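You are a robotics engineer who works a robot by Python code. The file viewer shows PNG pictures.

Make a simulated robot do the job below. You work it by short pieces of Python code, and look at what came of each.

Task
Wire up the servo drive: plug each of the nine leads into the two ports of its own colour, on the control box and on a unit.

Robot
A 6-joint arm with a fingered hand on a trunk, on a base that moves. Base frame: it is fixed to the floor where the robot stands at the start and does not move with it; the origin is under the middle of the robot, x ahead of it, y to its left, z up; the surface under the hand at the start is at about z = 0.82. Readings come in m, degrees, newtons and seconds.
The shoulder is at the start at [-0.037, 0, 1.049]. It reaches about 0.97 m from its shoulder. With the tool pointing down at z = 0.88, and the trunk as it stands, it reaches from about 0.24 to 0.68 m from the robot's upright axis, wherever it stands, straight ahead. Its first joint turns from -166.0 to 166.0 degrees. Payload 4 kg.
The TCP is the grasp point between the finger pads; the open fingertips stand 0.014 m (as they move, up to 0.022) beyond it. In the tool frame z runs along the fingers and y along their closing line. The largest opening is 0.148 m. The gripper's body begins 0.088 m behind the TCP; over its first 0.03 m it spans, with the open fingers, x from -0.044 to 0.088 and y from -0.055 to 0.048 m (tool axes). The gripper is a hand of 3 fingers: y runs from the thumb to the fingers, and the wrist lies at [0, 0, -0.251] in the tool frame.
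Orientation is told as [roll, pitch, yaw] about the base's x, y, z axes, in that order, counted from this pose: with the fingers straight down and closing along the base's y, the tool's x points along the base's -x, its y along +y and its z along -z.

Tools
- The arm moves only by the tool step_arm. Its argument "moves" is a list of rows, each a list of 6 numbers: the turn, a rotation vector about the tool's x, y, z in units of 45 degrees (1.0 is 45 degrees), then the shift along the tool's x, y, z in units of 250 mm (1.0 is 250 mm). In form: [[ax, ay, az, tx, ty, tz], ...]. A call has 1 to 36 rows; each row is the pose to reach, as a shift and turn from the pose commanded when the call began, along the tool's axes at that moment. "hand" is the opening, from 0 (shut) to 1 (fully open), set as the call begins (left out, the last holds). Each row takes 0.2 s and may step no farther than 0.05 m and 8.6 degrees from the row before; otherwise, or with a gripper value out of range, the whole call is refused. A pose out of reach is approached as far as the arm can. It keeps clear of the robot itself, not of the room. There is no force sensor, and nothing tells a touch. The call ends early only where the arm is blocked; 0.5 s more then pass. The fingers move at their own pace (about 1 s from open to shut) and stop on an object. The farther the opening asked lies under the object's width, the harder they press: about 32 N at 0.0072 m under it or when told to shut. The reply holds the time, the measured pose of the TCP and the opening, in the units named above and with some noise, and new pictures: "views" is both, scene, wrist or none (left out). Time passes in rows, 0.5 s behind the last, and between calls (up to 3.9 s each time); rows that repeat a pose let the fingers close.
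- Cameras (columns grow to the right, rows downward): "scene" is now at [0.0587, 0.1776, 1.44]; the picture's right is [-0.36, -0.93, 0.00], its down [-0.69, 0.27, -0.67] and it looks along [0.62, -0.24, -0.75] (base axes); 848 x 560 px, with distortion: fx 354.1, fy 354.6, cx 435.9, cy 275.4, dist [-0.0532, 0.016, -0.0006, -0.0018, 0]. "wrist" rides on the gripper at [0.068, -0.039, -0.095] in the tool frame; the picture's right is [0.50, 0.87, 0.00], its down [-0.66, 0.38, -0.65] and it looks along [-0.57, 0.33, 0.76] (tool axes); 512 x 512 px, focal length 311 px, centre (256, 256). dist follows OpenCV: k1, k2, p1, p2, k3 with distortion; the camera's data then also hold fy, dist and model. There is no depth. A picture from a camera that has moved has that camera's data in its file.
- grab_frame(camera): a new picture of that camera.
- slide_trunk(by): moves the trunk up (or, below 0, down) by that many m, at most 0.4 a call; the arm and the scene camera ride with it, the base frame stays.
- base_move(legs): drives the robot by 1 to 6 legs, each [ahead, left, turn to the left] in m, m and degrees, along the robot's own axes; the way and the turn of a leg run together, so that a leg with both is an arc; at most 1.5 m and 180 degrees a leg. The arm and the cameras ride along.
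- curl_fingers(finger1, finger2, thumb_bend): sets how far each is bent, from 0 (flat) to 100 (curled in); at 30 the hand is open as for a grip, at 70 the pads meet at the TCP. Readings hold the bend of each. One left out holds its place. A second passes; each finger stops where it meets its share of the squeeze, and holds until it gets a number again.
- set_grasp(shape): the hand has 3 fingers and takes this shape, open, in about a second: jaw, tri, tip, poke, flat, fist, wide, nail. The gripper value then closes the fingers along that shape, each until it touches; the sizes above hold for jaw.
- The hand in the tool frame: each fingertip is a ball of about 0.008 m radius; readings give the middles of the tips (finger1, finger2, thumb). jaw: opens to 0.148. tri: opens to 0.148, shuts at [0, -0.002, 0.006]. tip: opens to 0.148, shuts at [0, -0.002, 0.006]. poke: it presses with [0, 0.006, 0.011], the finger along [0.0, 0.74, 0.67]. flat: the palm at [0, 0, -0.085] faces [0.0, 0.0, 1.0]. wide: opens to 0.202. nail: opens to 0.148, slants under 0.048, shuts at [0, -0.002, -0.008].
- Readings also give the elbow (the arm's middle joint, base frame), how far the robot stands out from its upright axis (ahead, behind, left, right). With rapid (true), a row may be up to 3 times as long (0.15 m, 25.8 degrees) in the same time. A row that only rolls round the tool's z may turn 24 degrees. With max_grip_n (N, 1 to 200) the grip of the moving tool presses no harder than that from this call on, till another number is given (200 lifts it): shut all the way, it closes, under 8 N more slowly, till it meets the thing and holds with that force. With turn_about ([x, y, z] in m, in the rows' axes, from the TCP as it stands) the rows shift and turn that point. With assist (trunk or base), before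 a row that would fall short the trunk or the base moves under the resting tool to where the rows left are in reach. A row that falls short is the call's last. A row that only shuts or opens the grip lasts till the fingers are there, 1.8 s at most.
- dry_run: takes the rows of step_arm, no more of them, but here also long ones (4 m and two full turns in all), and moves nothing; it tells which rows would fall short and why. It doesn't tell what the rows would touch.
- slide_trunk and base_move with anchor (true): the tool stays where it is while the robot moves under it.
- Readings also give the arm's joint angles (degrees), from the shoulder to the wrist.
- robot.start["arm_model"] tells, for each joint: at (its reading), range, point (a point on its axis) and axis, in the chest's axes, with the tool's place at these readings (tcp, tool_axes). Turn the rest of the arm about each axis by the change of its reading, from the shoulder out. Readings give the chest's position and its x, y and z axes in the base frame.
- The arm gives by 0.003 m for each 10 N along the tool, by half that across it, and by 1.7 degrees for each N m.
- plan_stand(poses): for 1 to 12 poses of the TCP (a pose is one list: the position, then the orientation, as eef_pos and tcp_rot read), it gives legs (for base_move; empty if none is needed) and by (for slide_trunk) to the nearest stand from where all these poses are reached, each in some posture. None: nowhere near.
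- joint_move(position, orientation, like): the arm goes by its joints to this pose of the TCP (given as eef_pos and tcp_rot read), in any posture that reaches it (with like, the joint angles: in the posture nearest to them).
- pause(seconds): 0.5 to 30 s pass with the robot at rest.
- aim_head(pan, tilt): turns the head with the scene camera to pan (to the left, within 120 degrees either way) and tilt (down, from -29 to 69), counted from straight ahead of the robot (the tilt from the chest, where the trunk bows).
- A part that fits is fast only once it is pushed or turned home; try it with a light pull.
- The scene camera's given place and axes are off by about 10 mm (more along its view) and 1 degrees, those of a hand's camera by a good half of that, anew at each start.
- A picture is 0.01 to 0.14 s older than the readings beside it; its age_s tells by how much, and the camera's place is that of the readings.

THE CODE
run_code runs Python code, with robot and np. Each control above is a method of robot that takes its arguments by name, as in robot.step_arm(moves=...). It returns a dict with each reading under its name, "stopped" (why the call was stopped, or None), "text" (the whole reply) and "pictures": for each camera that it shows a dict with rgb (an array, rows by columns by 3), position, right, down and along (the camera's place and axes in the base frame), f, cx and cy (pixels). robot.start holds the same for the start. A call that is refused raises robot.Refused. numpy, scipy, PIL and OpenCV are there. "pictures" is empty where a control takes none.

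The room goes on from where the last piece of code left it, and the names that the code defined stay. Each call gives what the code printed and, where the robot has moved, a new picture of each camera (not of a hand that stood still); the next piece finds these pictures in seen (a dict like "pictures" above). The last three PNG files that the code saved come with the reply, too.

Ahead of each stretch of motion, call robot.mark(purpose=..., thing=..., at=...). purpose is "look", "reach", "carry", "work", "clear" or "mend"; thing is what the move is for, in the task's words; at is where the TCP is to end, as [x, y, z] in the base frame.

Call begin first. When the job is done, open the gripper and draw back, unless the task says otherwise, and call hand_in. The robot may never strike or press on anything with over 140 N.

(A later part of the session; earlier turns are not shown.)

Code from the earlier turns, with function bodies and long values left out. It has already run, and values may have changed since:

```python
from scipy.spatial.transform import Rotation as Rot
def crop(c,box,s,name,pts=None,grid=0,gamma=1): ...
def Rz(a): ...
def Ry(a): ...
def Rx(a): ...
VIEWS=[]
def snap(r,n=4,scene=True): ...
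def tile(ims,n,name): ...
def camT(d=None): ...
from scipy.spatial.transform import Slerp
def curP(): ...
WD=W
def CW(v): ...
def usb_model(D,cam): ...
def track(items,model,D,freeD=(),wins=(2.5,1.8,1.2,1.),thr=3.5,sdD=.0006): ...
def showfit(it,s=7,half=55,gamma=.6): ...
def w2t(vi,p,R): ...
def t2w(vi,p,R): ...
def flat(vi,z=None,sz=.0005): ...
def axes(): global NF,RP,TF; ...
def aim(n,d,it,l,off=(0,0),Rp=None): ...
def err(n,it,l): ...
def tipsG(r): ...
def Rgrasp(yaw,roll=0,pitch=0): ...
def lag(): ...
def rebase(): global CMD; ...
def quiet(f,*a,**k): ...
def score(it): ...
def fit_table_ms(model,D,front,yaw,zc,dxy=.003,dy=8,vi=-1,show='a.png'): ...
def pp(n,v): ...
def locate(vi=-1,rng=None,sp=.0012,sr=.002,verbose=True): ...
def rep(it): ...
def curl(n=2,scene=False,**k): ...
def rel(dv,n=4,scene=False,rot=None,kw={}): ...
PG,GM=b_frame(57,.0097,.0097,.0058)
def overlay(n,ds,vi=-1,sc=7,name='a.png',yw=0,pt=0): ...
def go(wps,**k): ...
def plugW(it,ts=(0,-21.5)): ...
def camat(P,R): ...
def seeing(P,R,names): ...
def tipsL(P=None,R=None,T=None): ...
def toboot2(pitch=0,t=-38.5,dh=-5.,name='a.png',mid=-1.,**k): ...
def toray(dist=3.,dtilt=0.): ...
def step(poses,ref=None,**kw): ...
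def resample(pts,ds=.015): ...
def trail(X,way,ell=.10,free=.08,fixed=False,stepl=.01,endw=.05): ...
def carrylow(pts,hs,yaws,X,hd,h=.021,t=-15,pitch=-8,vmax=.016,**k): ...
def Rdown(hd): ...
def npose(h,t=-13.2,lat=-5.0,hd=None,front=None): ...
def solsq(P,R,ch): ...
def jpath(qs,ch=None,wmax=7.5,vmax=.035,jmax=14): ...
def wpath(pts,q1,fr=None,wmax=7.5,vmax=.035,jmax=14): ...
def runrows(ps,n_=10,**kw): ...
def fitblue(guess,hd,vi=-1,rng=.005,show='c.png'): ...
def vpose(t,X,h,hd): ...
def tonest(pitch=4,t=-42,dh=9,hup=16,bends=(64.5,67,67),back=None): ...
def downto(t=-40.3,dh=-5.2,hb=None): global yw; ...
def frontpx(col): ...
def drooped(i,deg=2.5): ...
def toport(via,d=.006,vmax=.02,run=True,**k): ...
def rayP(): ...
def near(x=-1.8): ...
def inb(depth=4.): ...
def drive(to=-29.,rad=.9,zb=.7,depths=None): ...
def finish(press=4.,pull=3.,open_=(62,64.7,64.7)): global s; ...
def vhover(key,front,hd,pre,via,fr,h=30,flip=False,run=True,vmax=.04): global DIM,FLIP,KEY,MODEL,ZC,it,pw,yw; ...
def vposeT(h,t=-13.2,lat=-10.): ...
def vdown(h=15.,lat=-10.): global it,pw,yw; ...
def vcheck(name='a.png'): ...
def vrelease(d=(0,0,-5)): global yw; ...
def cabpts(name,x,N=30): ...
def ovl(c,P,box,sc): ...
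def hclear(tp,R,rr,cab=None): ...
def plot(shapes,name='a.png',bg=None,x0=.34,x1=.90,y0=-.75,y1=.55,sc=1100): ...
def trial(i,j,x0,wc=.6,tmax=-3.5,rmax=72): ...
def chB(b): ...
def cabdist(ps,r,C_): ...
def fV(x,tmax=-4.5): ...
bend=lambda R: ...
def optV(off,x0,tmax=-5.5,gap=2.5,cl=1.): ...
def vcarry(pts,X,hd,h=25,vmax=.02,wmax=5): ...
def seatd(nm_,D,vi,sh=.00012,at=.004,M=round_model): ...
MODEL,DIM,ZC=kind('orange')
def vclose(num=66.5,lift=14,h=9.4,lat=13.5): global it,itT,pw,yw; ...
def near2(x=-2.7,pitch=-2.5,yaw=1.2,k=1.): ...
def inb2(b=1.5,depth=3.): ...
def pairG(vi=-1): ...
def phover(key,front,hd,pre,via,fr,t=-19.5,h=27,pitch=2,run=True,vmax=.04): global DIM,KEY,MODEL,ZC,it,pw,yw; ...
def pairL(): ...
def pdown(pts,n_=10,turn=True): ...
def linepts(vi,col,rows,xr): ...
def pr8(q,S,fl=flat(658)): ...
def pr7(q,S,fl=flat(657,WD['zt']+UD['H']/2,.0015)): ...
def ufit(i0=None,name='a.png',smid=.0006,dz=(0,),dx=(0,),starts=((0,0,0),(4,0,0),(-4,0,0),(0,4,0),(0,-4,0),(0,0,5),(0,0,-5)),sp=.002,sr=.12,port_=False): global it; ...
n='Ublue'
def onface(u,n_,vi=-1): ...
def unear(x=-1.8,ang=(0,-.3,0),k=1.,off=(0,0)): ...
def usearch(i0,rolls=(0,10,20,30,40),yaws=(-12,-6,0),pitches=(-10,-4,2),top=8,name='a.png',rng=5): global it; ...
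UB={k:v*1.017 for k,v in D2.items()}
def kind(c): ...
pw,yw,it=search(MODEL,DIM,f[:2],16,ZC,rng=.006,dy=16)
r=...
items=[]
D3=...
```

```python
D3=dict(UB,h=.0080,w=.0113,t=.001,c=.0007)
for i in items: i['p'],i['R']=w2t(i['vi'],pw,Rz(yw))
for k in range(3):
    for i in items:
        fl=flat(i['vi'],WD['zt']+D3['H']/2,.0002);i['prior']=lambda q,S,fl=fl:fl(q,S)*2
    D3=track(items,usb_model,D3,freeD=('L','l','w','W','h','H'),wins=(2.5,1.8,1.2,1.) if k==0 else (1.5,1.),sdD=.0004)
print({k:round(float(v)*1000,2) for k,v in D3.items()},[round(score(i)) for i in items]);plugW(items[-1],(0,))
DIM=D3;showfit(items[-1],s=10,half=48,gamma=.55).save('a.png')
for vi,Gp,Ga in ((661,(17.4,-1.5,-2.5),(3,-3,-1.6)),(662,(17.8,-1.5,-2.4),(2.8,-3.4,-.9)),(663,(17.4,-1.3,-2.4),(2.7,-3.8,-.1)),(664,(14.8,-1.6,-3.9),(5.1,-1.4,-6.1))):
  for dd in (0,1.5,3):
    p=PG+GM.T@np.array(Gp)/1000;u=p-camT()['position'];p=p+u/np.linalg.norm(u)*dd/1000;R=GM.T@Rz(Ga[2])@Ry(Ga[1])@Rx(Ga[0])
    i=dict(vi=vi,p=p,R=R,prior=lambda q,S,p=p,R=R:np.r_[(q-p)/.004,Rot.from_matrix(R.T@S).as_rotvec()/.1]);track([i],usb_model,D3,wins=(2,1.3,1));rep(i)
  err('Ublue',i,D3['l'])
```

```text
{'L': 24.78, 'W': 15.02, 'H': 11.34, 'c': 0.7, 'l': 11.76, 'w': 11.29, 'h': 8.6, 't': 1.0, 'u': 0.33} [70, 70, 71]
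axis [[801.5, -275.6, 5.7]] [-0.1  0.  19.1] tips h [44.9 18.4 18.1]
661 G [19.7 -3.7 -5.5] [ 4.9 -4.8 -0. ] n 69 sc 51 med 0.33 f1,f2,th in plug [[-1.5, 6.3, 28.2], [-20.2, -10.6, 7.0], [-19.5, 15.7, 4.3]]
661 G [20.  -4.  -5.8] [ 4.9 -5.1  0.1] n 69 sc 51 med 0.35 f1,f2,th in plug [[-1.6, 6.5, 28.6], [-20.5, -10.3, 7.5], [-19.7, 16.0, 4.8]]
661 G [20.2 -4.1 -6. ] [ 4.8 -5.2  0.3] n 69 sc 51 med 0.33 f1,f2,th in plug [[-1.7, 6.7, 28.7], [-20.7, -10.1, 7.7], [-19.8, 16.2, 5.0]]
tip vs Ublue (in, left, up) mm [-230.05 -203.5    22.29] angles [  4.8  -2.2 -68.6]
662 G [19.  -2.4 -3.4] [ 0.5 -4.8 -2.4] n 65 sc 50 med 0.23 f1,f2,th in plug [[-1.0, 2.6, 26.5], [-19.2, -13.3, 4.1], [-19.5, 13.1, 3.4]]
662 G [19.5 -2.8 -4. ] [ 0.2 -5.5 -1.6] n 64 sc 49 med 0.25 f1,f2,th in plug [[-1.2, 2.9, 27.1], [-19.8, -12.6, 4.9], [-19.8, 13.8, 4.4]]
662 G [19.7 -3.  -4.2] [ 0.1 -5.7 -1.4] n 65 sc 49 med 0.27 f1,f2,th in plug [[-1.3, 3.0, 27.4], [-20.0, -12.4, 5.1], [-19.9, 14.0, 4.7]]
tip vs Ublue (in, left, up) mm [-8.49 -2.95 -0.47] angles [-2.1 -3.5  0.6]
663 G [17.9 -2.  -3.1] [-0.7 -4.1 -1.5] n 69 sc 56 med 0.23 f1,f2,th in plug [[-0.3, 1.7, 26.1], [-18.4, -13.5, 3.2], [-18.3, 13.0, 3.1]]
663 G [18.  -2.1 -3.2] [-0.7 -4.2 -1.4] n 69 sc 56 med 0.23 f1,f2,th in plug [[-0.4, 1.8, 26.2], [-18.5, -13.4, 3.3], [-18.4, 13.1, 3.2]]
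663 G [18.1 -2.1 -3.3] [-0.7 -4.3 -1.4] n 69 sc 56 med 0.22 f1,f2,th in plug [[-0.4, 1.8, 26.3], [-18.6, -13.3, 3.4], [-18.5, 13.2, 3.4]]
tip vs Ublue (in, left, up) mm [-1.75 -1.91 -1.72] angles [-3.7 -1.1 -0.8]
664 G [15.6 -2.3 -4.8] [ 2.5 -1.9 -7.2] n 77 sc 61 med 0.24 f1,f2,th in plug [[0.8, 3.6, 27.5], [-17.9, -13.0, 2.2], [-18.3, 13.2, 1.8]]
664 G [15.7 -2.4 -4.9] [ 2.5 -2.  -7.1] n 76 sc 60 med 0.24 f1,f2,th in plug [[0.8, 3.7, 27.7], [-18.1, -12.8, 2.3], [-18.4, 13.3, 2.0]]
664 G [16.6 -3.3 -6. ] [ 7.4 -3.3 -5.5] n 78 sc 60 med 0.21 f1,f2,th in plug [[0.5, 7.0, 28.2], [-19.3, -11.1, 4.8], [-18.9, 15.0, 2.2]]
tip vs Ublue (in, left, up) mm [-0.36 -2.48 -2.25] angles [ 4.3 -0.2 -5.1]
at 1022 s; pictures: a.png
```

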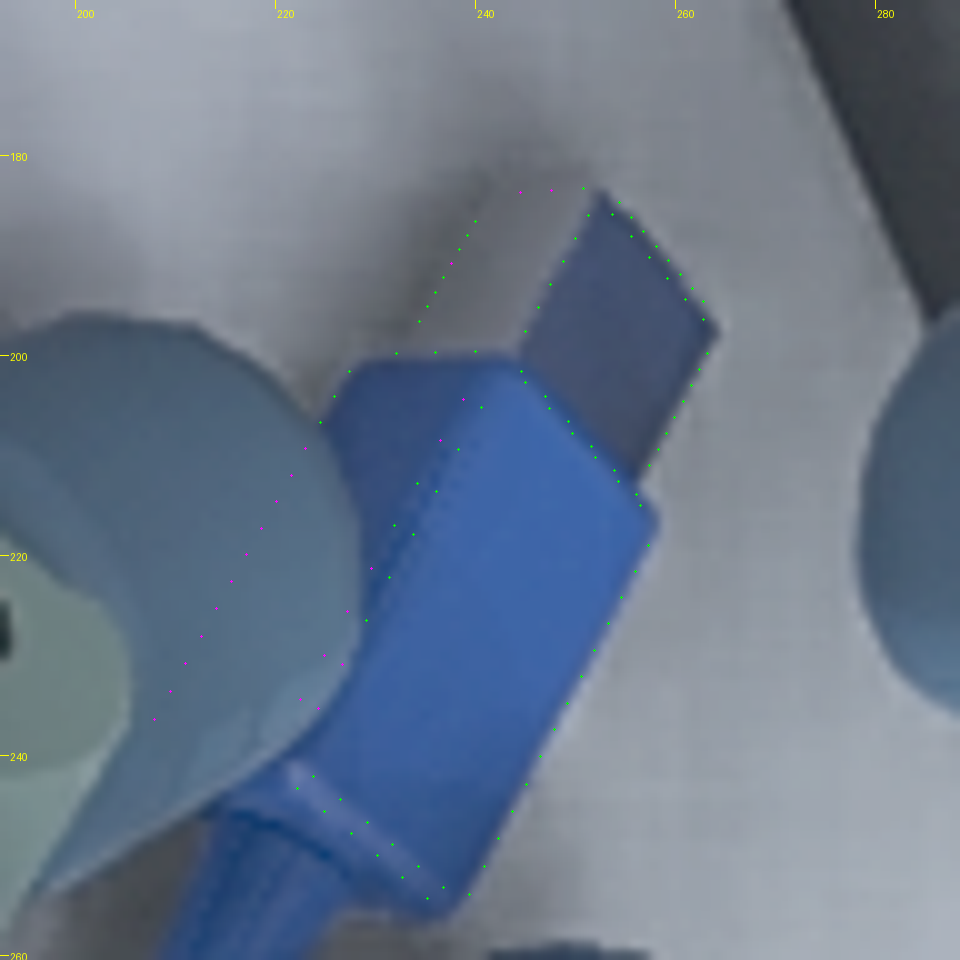

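```python
UB=dict(D3,W=.0146,h=.0081,l=.0120,H=.0115);DIM=UB;ZC=UB['H']/2
pw,yw,it=fit_table_ms(MODEL,DIM,(.8012,-.2757),19.2,ZC,dxy=.001,dy=2,show=None);print(pairL().round(1))
rebase();P,R=curP();g=GM.T@(pairG()*[1,0,1])/1000;R1=Rgrasp(yw,0,-3);M=lambda t,h:np.r_[pw[:2],WD['zt']]+Rz(yw)@np.array([t,0,h])/1000-R1@g
robot.mark(purpose='mend',thing='blue lead plug',at=[float(x) for x in M(-19.5,8.1)])
go([(M(-21.5,18),R1),(M(-19.5,13),R1),(M(-19.5,8.1),R1)],vmax=.005,wmax=4,n=10,scene=False,usecmd=False)
pw,yw,it=fit_table_ms(MODEL,DIM,pw[:2],yw,ZC,dxy=.0015,dy=4,show='a.png');rep(it);print(pairL().round(1))
```

```text
on table [ 0.8014 -0.2757  0.8268] 18.9 scores [68, 68, 68, 68, 68, 68, 68] sd [0.11 0.13] 0.4
[[ -7.5   3.4  44.9]
 [-31.2 -11.7  18.4]
 [-24.2  22.4  18.1]]
clearance mm: {'table': (-0.3, 'f2tip', 6)}
7 rows; q min [ 11.  51.  77. -72. -29.  91.] max [ 14.  55.  85. -46. -23. 110.] err 0.0
locate 672 {} [0. 0. 0.] [0. 0. 0.] None
miss mm [-0.5 -0.  -1.8] deg [ 0.4 -0.   0.3] lag [-0.5 -0.  -1.8] bend [62.0, 63.0, 64.0] tips [[15.8, 0.1, 22.9], [-3.3, -18.1, -5.3], [-2.5, 16.7, -4.4]]
on table [ 0.8    -0.2748  0.8267] 19.1 scores [65, 65, 65, 65, 65, 65, 65] sd [0.12 0.11] 0.3
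672 G [16.   1.1 -4.5] [-0.5 -2.7 -0.1] n 88 sc 65 med 0.24 f1,f2,th in plug [[1.1, -1.2, 27.3], [-19.3, -19.2, -0.1], [-18.5, 15.6, 1.1]]
[[  1.1  -1.1  33. ]
 [-19.4 -19.2   5.7]
 [-18.6  15.6   6.8]]
at 1023 s; pictures: scene, wrist, a.png
```

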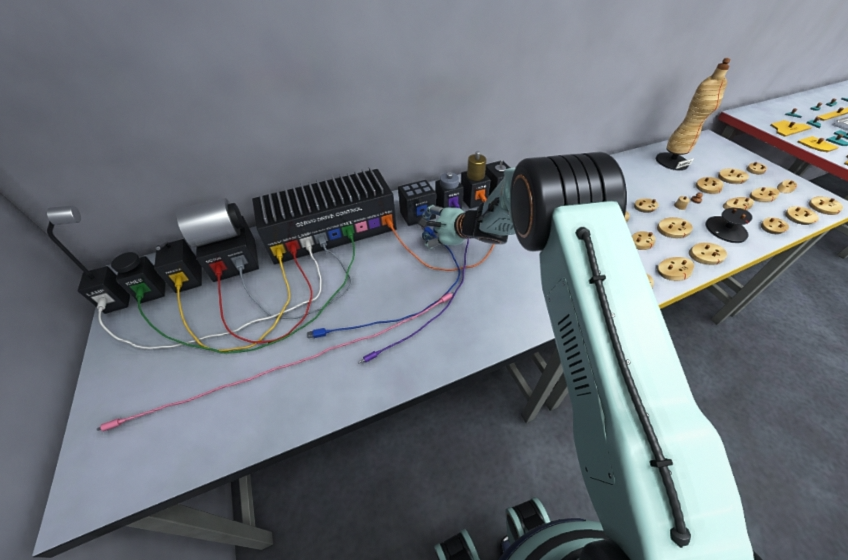

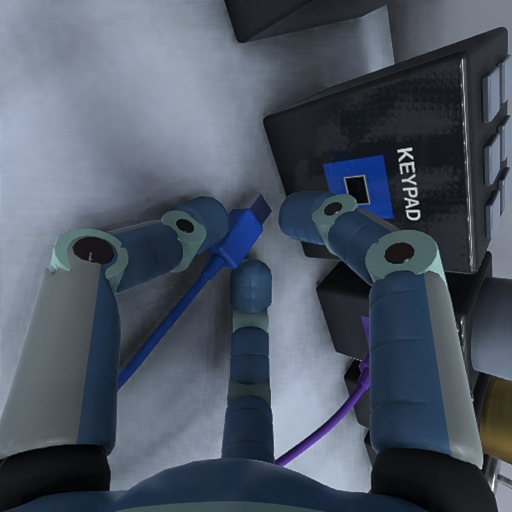

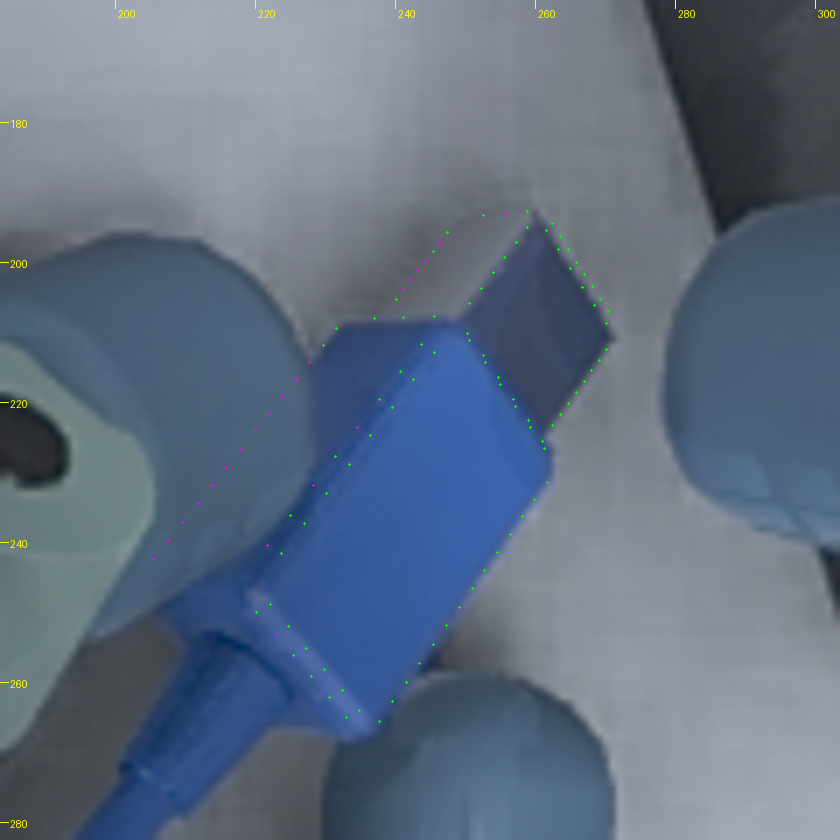

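```python
i0=dict(it);u=it['p']-camT()['position'];i0['p']=it['p']+u/np.linalg.norm(u)*.003
curl(finger1=62,finger2=66.7,thumb_bend=66.5,n=10)
ufit(i0,dz=(-1.5,0,1.5),dx=(0,),smid=.001)
```

```text
locate 673 {} [0. 0. 0.] [0. 0. 0.] None
bend [62.0, 67.0, 66.0] tips [[15.8, 0.1, 22.9], [-0.7, -12.4, -1.2], [-1.5, 14.1, -3.2]] lag [-0.4  0.1 -2. ]
673 G [17.   0.3 -3.1] [-4.1 -1.9  3. ] n 84 sc 66 med 0.22 f1,f2,th in plug [[-0.3, -2.0, 25.9], [-18.2, -11.9, 1.6], [-17.7, 14.7, 1.5]]
673 G [17.   0.3 -3.1] [-4.1 -1.9  3. ] n 83 sc 65 med 0.23 f1,f2,th in plug [[-0.3, -2.0, 25.9], [-18.2, -11.9, 1.6], [-17.7, 14.7, 1.5]]
at 1025 s; pictures: scene, wrist, a.png
```

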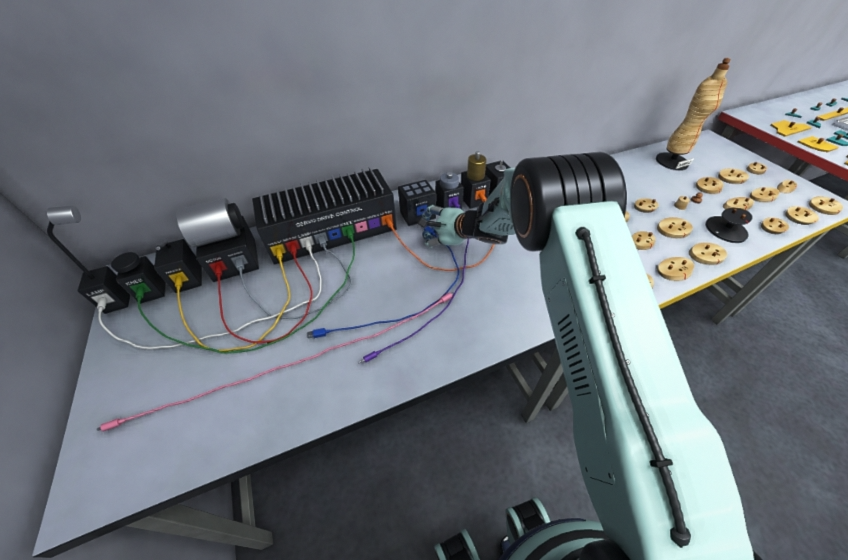

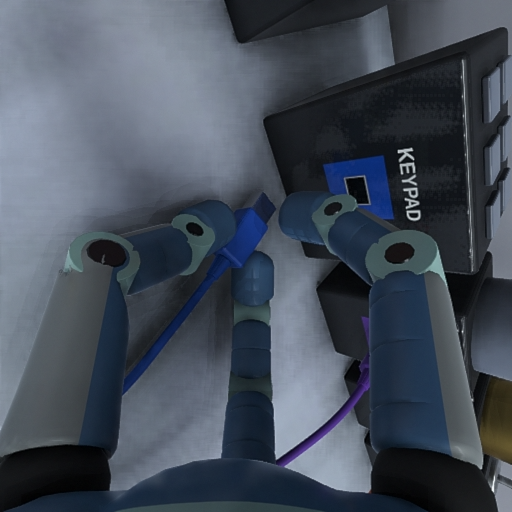

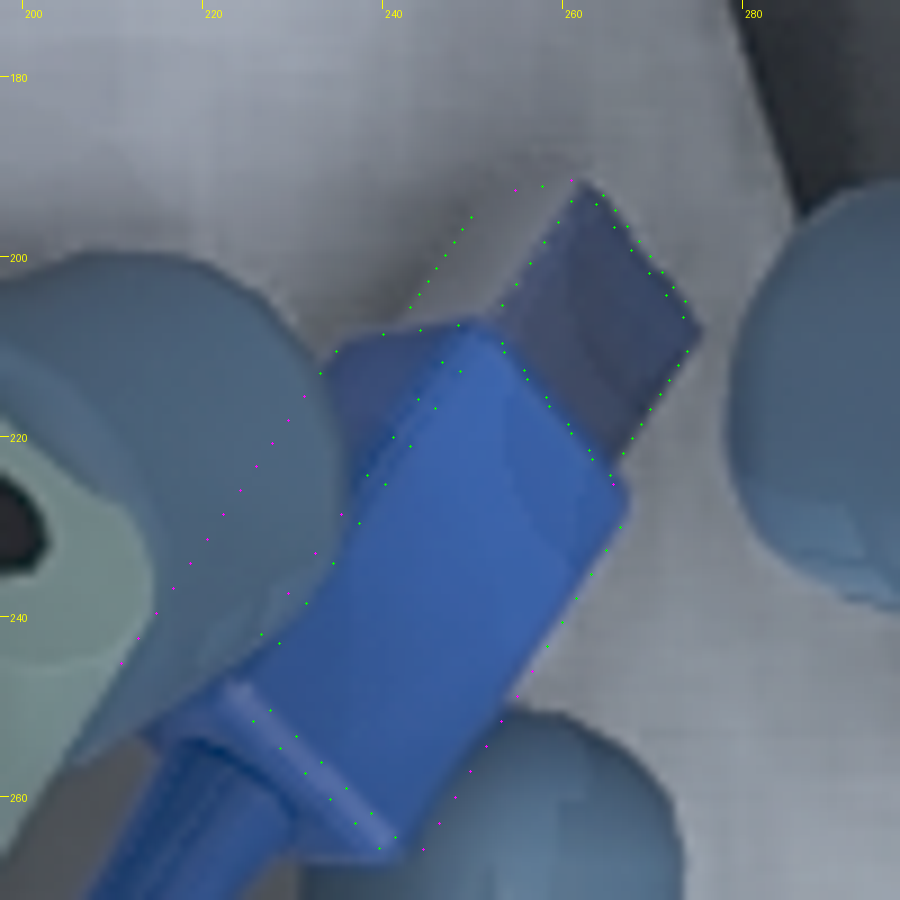

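```python
rebase();P,R=curP();ry=rayP();tgt=aim(n,.0055,it,DIM['l'],off=(.0055*.48,.0055*.61));print(tgt[0],P)
robot.mark(purpose='carry',thing='blue lead plug',at=[float(x) for x in tgt[0]])
Rm=Slerp([0,1],Rot.from_matrix([R,tgt[1]]))(.7).as_matrix()
go([(P+[0,0,.009],R),(tgt[0]+RP@[-.012,0,-.008],Rm),(tgt[0]+RP@[-.005,0,0],tgt[1]),tgt],vmax=.012,wmax=5,n=14,scene=False,usecmd=False)
e=ufit(it,port_=True,smid=.001);print('off the ray',(e-rayP()*e[0]).round(2),rayP())
crop(CW(VIEWS[-1]),(225,160,305,240),12,None,gamma=.55,grid=10).save('b.png')
```

```text
[ 0.8019 -0.2764  0.8731] [ 0.7855 -0.2809  0.8319]
clearance mm: {'unit': (9.8, 'f1tip', 7), 'table': (2.3, 'thtip', 0)}
8 rows; q min [  8.  49.  77. -71. -30.  92.] max [ 14.  55.  83. -34. -17. 110.] err 0.0
locate 674 {'Ublue': 21, 'Corange': 13, 'Upurple': 14} [1.57 0.67 0.83] [0.02 0.02 0.05] 0.06
miss mm [ 1.7 -0.   0.6] deg [-0.3 -0.1  0.1] lag [ 1.7 -0.   0.6] bend [62.0, 67.0, 66.0] tips [[15.8, 0.1, 22.9], [-1.9, -13.5, -1.2], [-1.5, 14.1, -3.2]]
674 G [16.3  0.4 -1.7] [-8.6 -3.4  0.8] n 79 sc 62 med 0.2 f1,f2,th in plug [[0.9, -3.9, 24.2], [-18.4, -13.7, -0.5], [-17.7, 13.9, 1.6]]
674 G [16.3  0.3 -1.7] [-4.7 -3.2  3. ] n 81 sc 61 med 0.31 f1,f2,th in plug [[0.8, -2.2, 24.5], [-18.9, -12.9, 0.5], [-17.1, 14.7, 0.6]]
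tip vs Ublue (in, left, up) mm [-4.4   2.23  5.69] angles [-4.9 -1.4 -2.2]
off the ray [ 0.   -1.31 -0.03] [ 1.     -0.8051 -1.3004]
at 1027 s; pictures: scene, wrist, a.png, b.png
```

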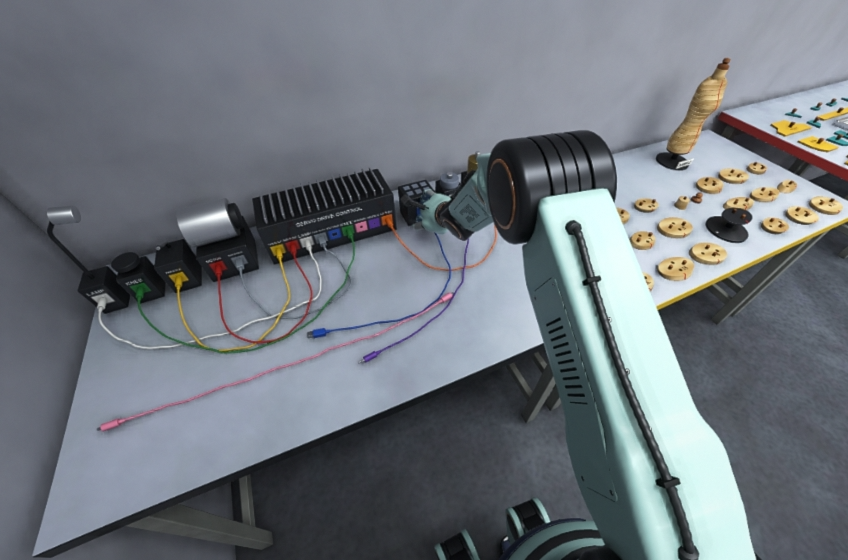

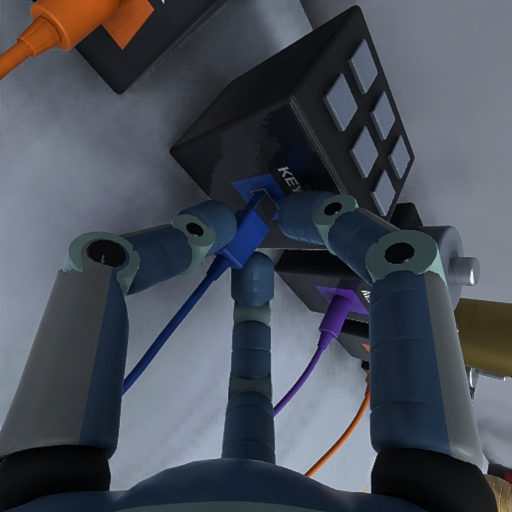

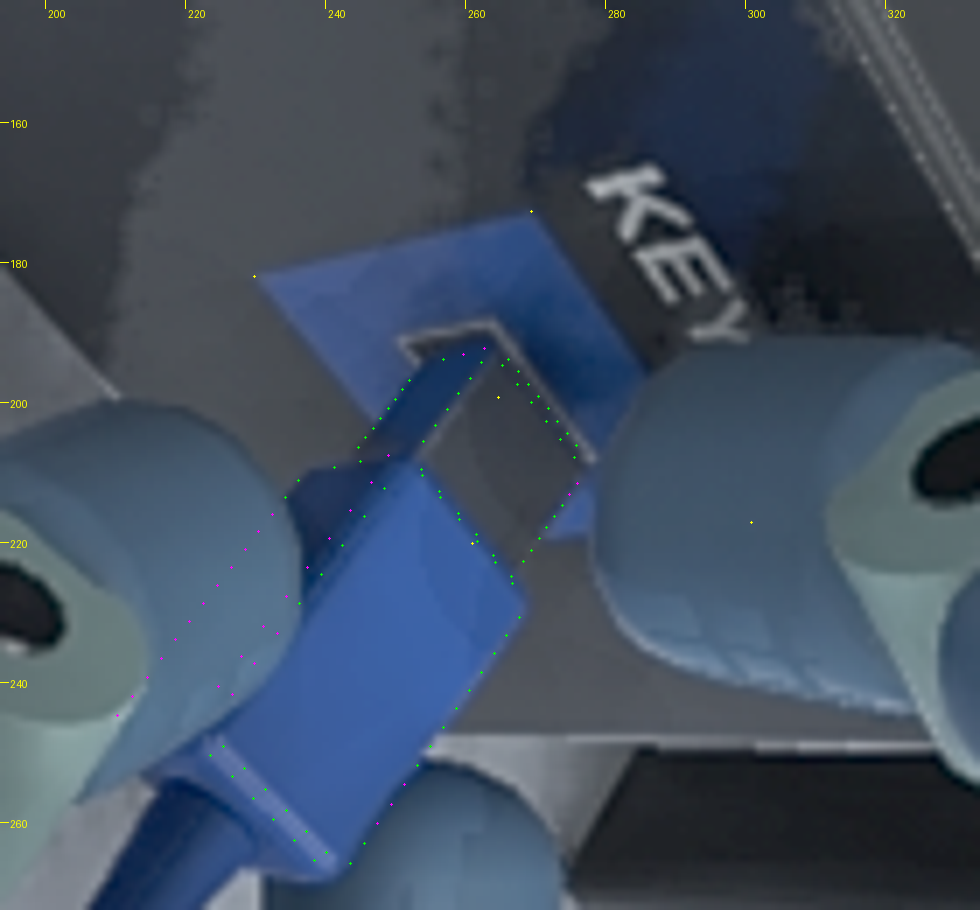

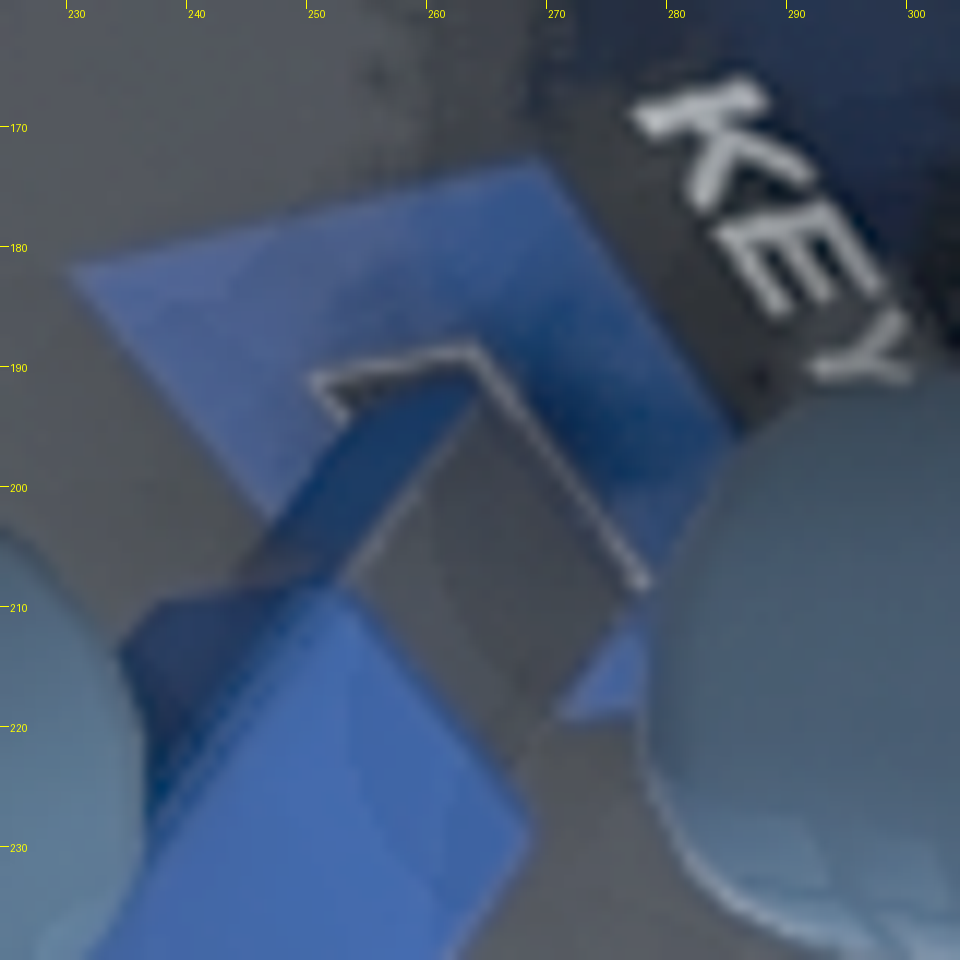

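```python
def umove(ds,rot=(0,0,0),b=1.7,n_=14,**k):
    """tip shifts (port axes, mm) with a turn about the tip"""
    p,Q=t2w(it['vi'],it['p'],it['R']);tip=p+Q[:,0]*DIM['l']+RP@rayP()*b/1000;P,R=curP();ps=[]
    for j,d in enumerate(ds):
        T=Rot.from_rotvec(RP@np.array(rot)*min(1,(j+1)/2),degrees=True).as_matrix();ps.append((tip+T@(P-tip)+RP@np.array(d)/1000,T@R))
    r=step(ps);snap(r,n_,False);locate(verbose=False);print('lag',lag(),r['bend'],tipsG(r).tolist())
    e=ufit(it,port_=True,smid=.001,**k);print('off the ray',(e-rayP()*e[0]).round(2),rayP())
    crop(CW(VIEWS[-1]),(225,165,305,245),12,None,gamma=.55,grid=10).save('b.png');return e
robot.mark(purpose='work',thing='blue lead plug into its port',at=[float(v) for v in pp(n,(-18,0,3))]);rebase()
e=umove([(.5,.4,-.7),(1.4,0,-1.8),(1.9,-.2,-2.45)],rot=(2.5,.8,1.))
```

```text
lag [-0.3 -0.8  0.3] [62.0, 67.0, 66.0] [[15.8, 0.1, 22.9], [-1.9, -13.5, -1.2], [-1.5, 14.1, -3.2]]
675 G [16.7 -0.  -2. ] [-3.3 -3.4  1.3] n 84 sc 66 med 0.22 f1,f2,th in plug [[0.6, -1.3, 24.9], [-18.8, -13.1, 1.2], [-17.9, 14.5, 0.7]]
675 G [16.   0.6 -1.3] [-8.9 -3.   0.6] n 84 sc 64 med 0.18 f1,f2,th in plug [[1.0, -4.2, 23.8], [-18.0, -13.9, -1.1], [-17.5, 13.7, 1.2]]
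tip vs Ublue (in, left, up) mm [-2.45  0.67  3.28] angles [ 3.1 -0.7 -1. ]
off the ray [ 0.   -1.14 -0.04] [ 1.     -0.7387 -1.3576]
at 1028 s; pictures: scene, wrist, a.png, b.png
```

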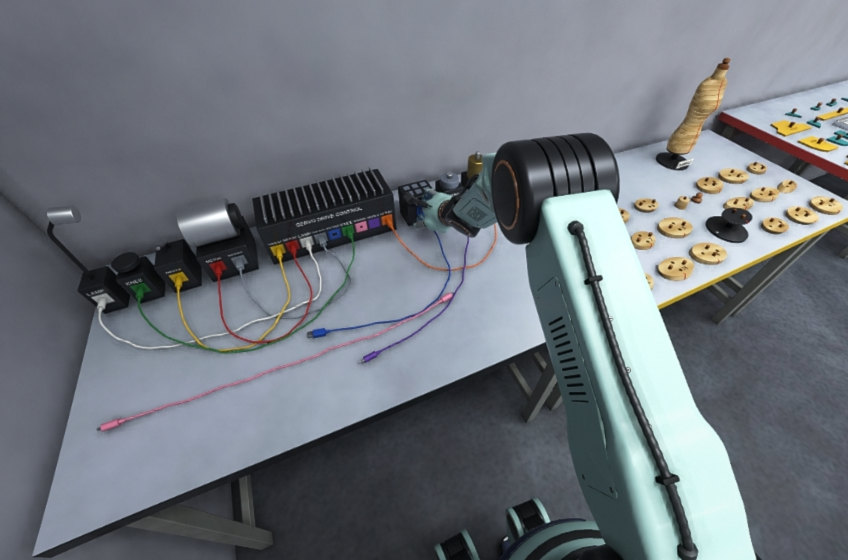

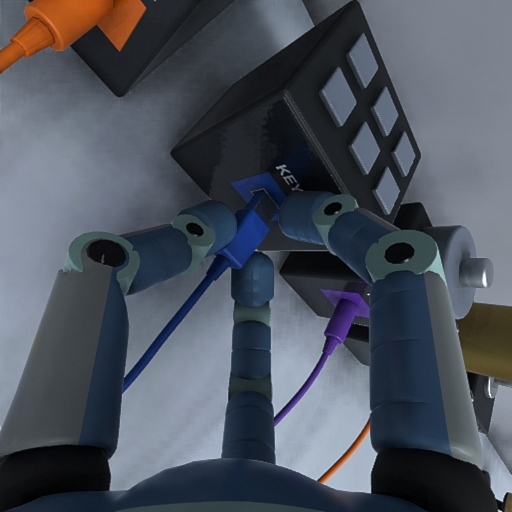

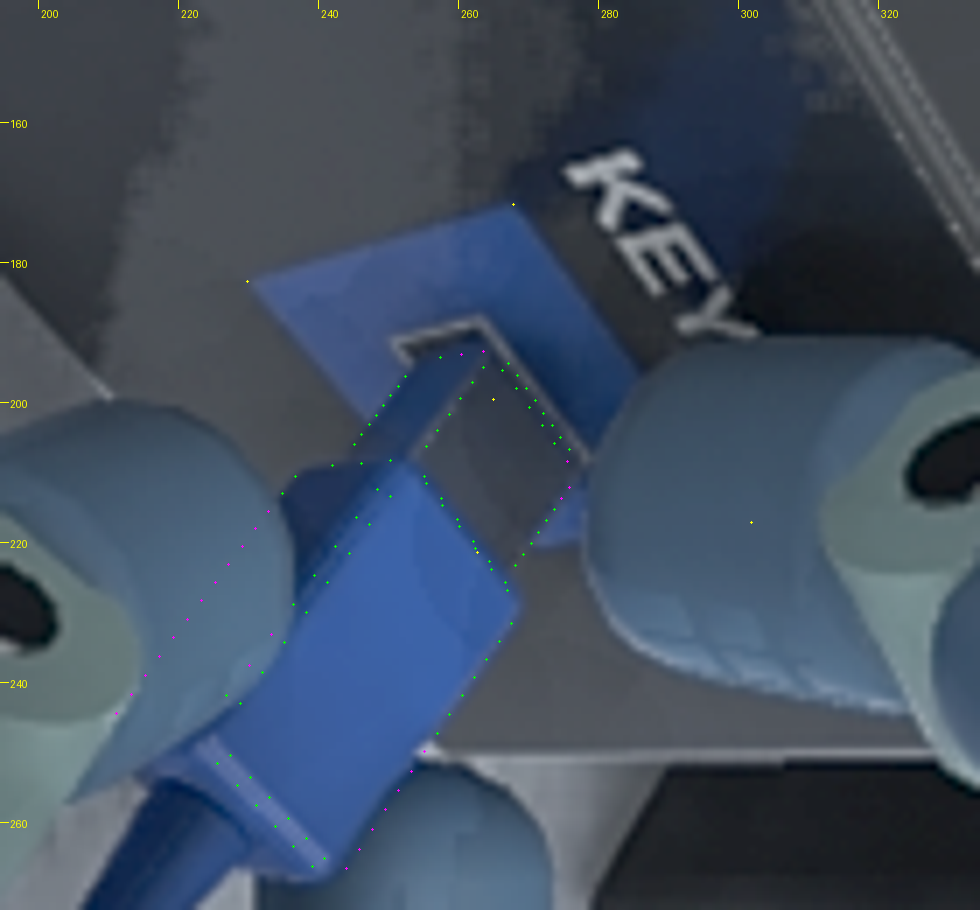

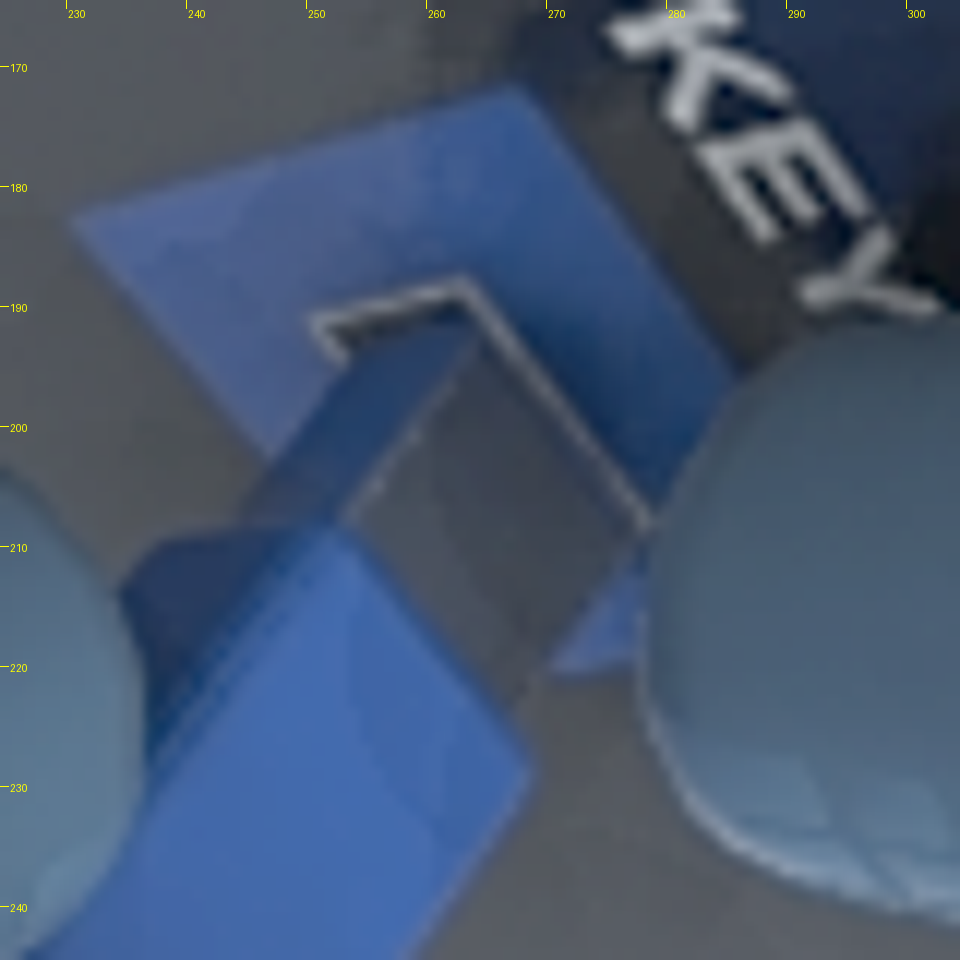

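```python
e=umove([(.2,1.0,-.25),(1.0,.5,-1.3),(2.0,.55,-1.2),(3.0,.55,-1.1)])
```

```text
lag [-0.9  0.4  0.5] [62.0, 67.0, 66.0] [[15.8, 0.1, 22.9], [-1.8, -13.1, -1.4], [-1.5, 14.1, -3.2]]
676 G [15.5 -0.3 -1.4] [-8.3 -2.9 -1.7] n 78 sc 63 med 0.2 f1,f2,th in plug [[1.5, -3.1, 24.0], [-16.9, -13.3, -1.1], [-17.5, 13.9, 1.1]]
676 G [15.5 -0.3 -1.4] [-8.3 -2.9 -1.7] n 78 sc 63 med 0.2 f1,f2,th in plug [[1.5, -3.1, 24.0], [-16.9, -13.3, -1.1], [-17.5, 13.9, 1.1]]
tip vs Ublue (in, left, up) mm [-1.27  1.55  2.8 ] angles [-2.   0.3 -3.9]
off the ray [0.   0.55 1.03] [ 1.     -0.7803 -1.3903]
at 1029 s; pictures: scene, wrist, a.png, b.png
```

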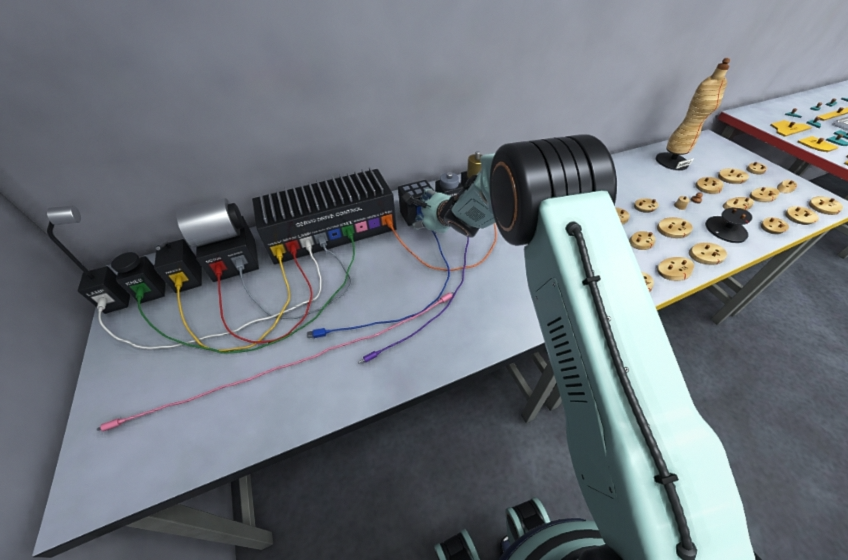

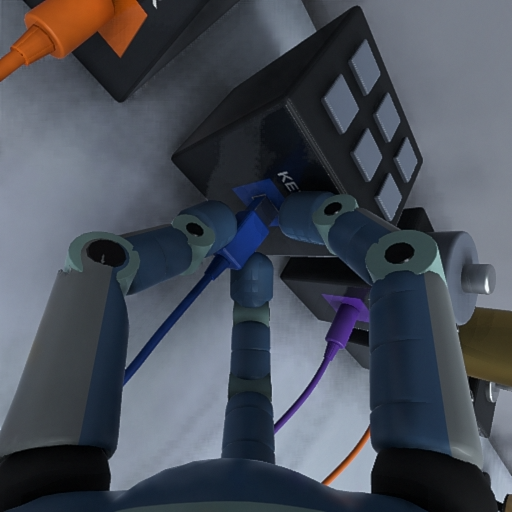

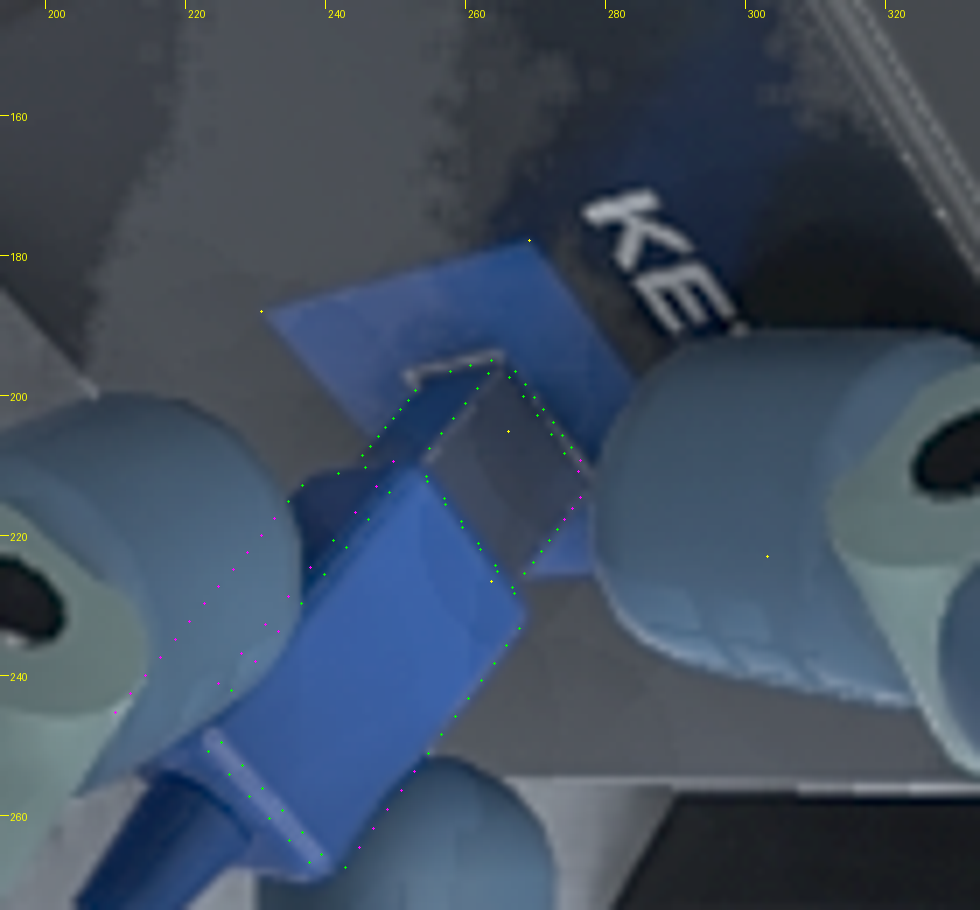

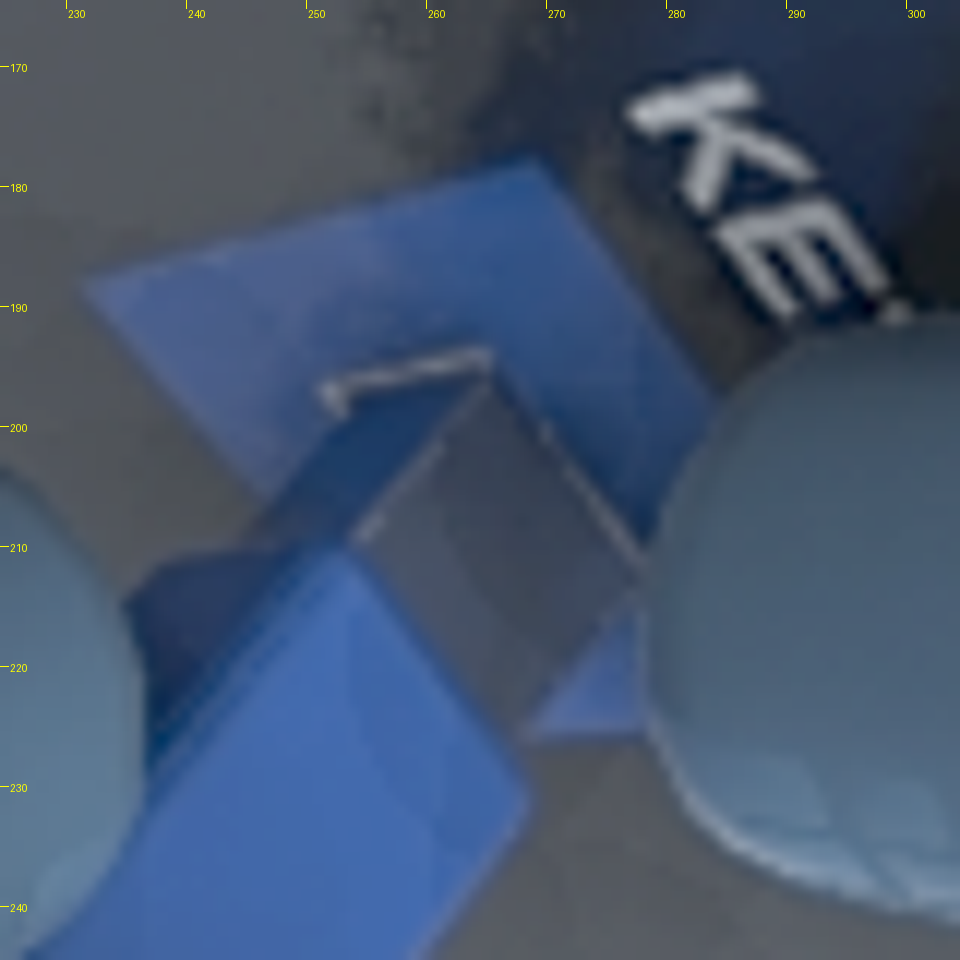

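```python
e=umove([(-1.2,-.3,-.2),(-2.1,-1.0,-.9),(-1.6,-1.1,-1.15),(-.5,-1.1,-1.15),(.5,-1.1,-1.1)],b=1.3)
```

```text
lag [ 0.1 -0.4  1.1] [62.0, 67.0, 66.0] [[15.8, 0.1, 22.9], [-1.8, -13.1, -1.4], [-1.5, 14.1, -3.2]]
677 G [15.4  0.3 -2.4] [-7.5 -0.5 -0.7] n 82 sc 71 med 0.17 f1,f2,th in plug [[0.7, -3.5, 25.0], [-17.0, -13.6, -0.7], [-17.0, 13.6, 1.1]]
677 G [15.4  0.3 -2.4] [-7.5 -0.5 -0.7] n 82 sc 71 med 0.17 f1,f2,th in plug [[0.7, -3.5, 25.0], [-17.0, -13.6, -0.6], [-17.0, 13.6, 1.1]]
tip vs Ublue (in, left, up) mm [0.13 0.62 0.98] angles [-1.1  2.3 -2.6]
off the ray [0.   0.72 1.16] [ 1.     -0.7675 -1.4022]
at 1030 s; pictures: scene, wrist, a.png, b.png
```

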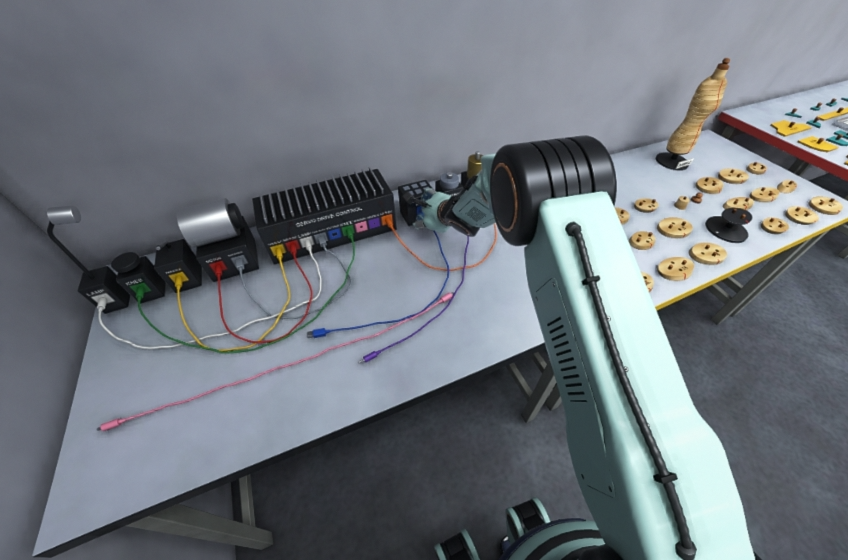

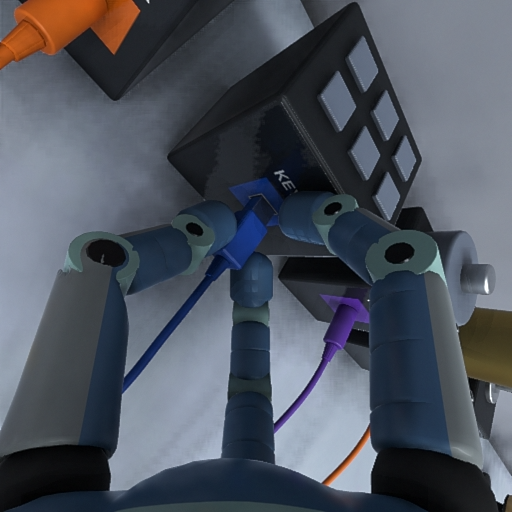

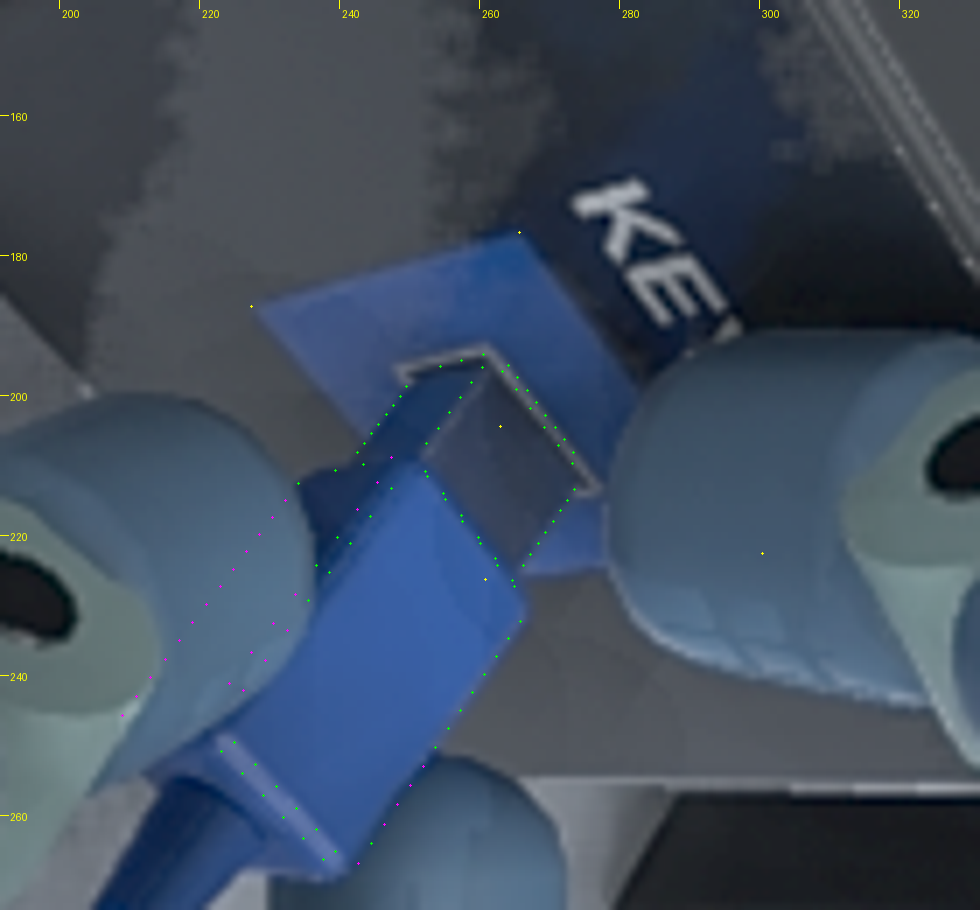

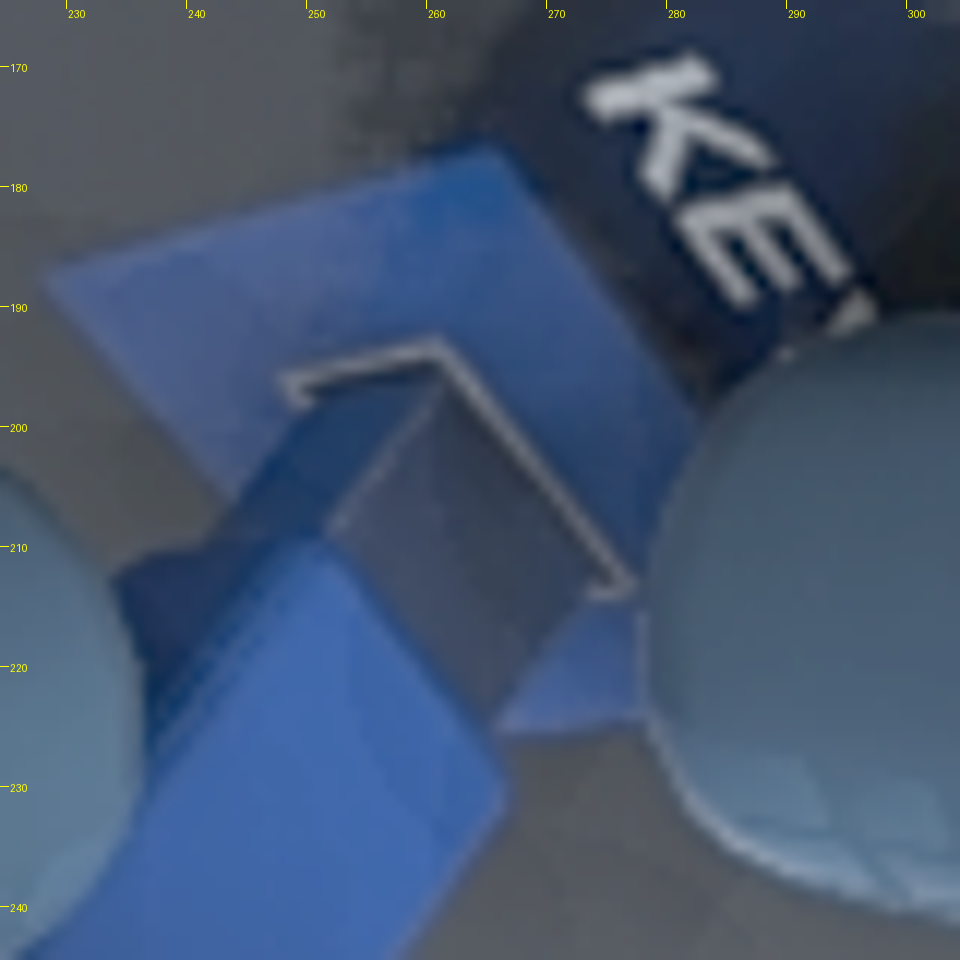

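```python
curl(finger1=67.2,n=1)
rel([(1.0,-.5,-.5),(2.5,-1.0,-.9),(4.0,-1.1,-1.0),(5.5,-1.1,-1.0),(6.6,-1.1,-1.0)],n=14)
print(VIEWS[-1]['r']['bend']);overlay(n,[5,7,9],sc=7);crop(CW(VIEWS[-1]),(205,175,305,285),9,None,gamma=.55,grid=10).save('b.png')
```

```text
locate 678 {'Ublue': 17, 'Corange': 13, 'Upurple': 9} [ 2.25 -1.11  0.38] [0.02 0.06 0.02] 0.05
bend [67.0, 65.0, 66.0] tips [[9.3, -0.1, 16.3], [-1.3, -15.0, -2.9], [-1.5, 14.1, -3.2]] lag [ 0.5 -0.5  0.8]
locate 679 {'Ublue': 18, 'Corange': 13, 'Upurple': 11} [ 1.    0.01 -0.21] [0.03 0.01 0.01] 0.07
moved [ 6.15 -1.91 -0.84] asked [ 6.6 -1.1 -1. ] lag [ 0.1 -1.3  1. ] tips [[9.3, -0.1, 16.3], [0.0, -13.2, -2.2], [-1.5, 12.6, -2.6]]
[67.0, 66.0, 66.0]
at 1033 s; pictures: scene, wrist, a.png, b.png
```

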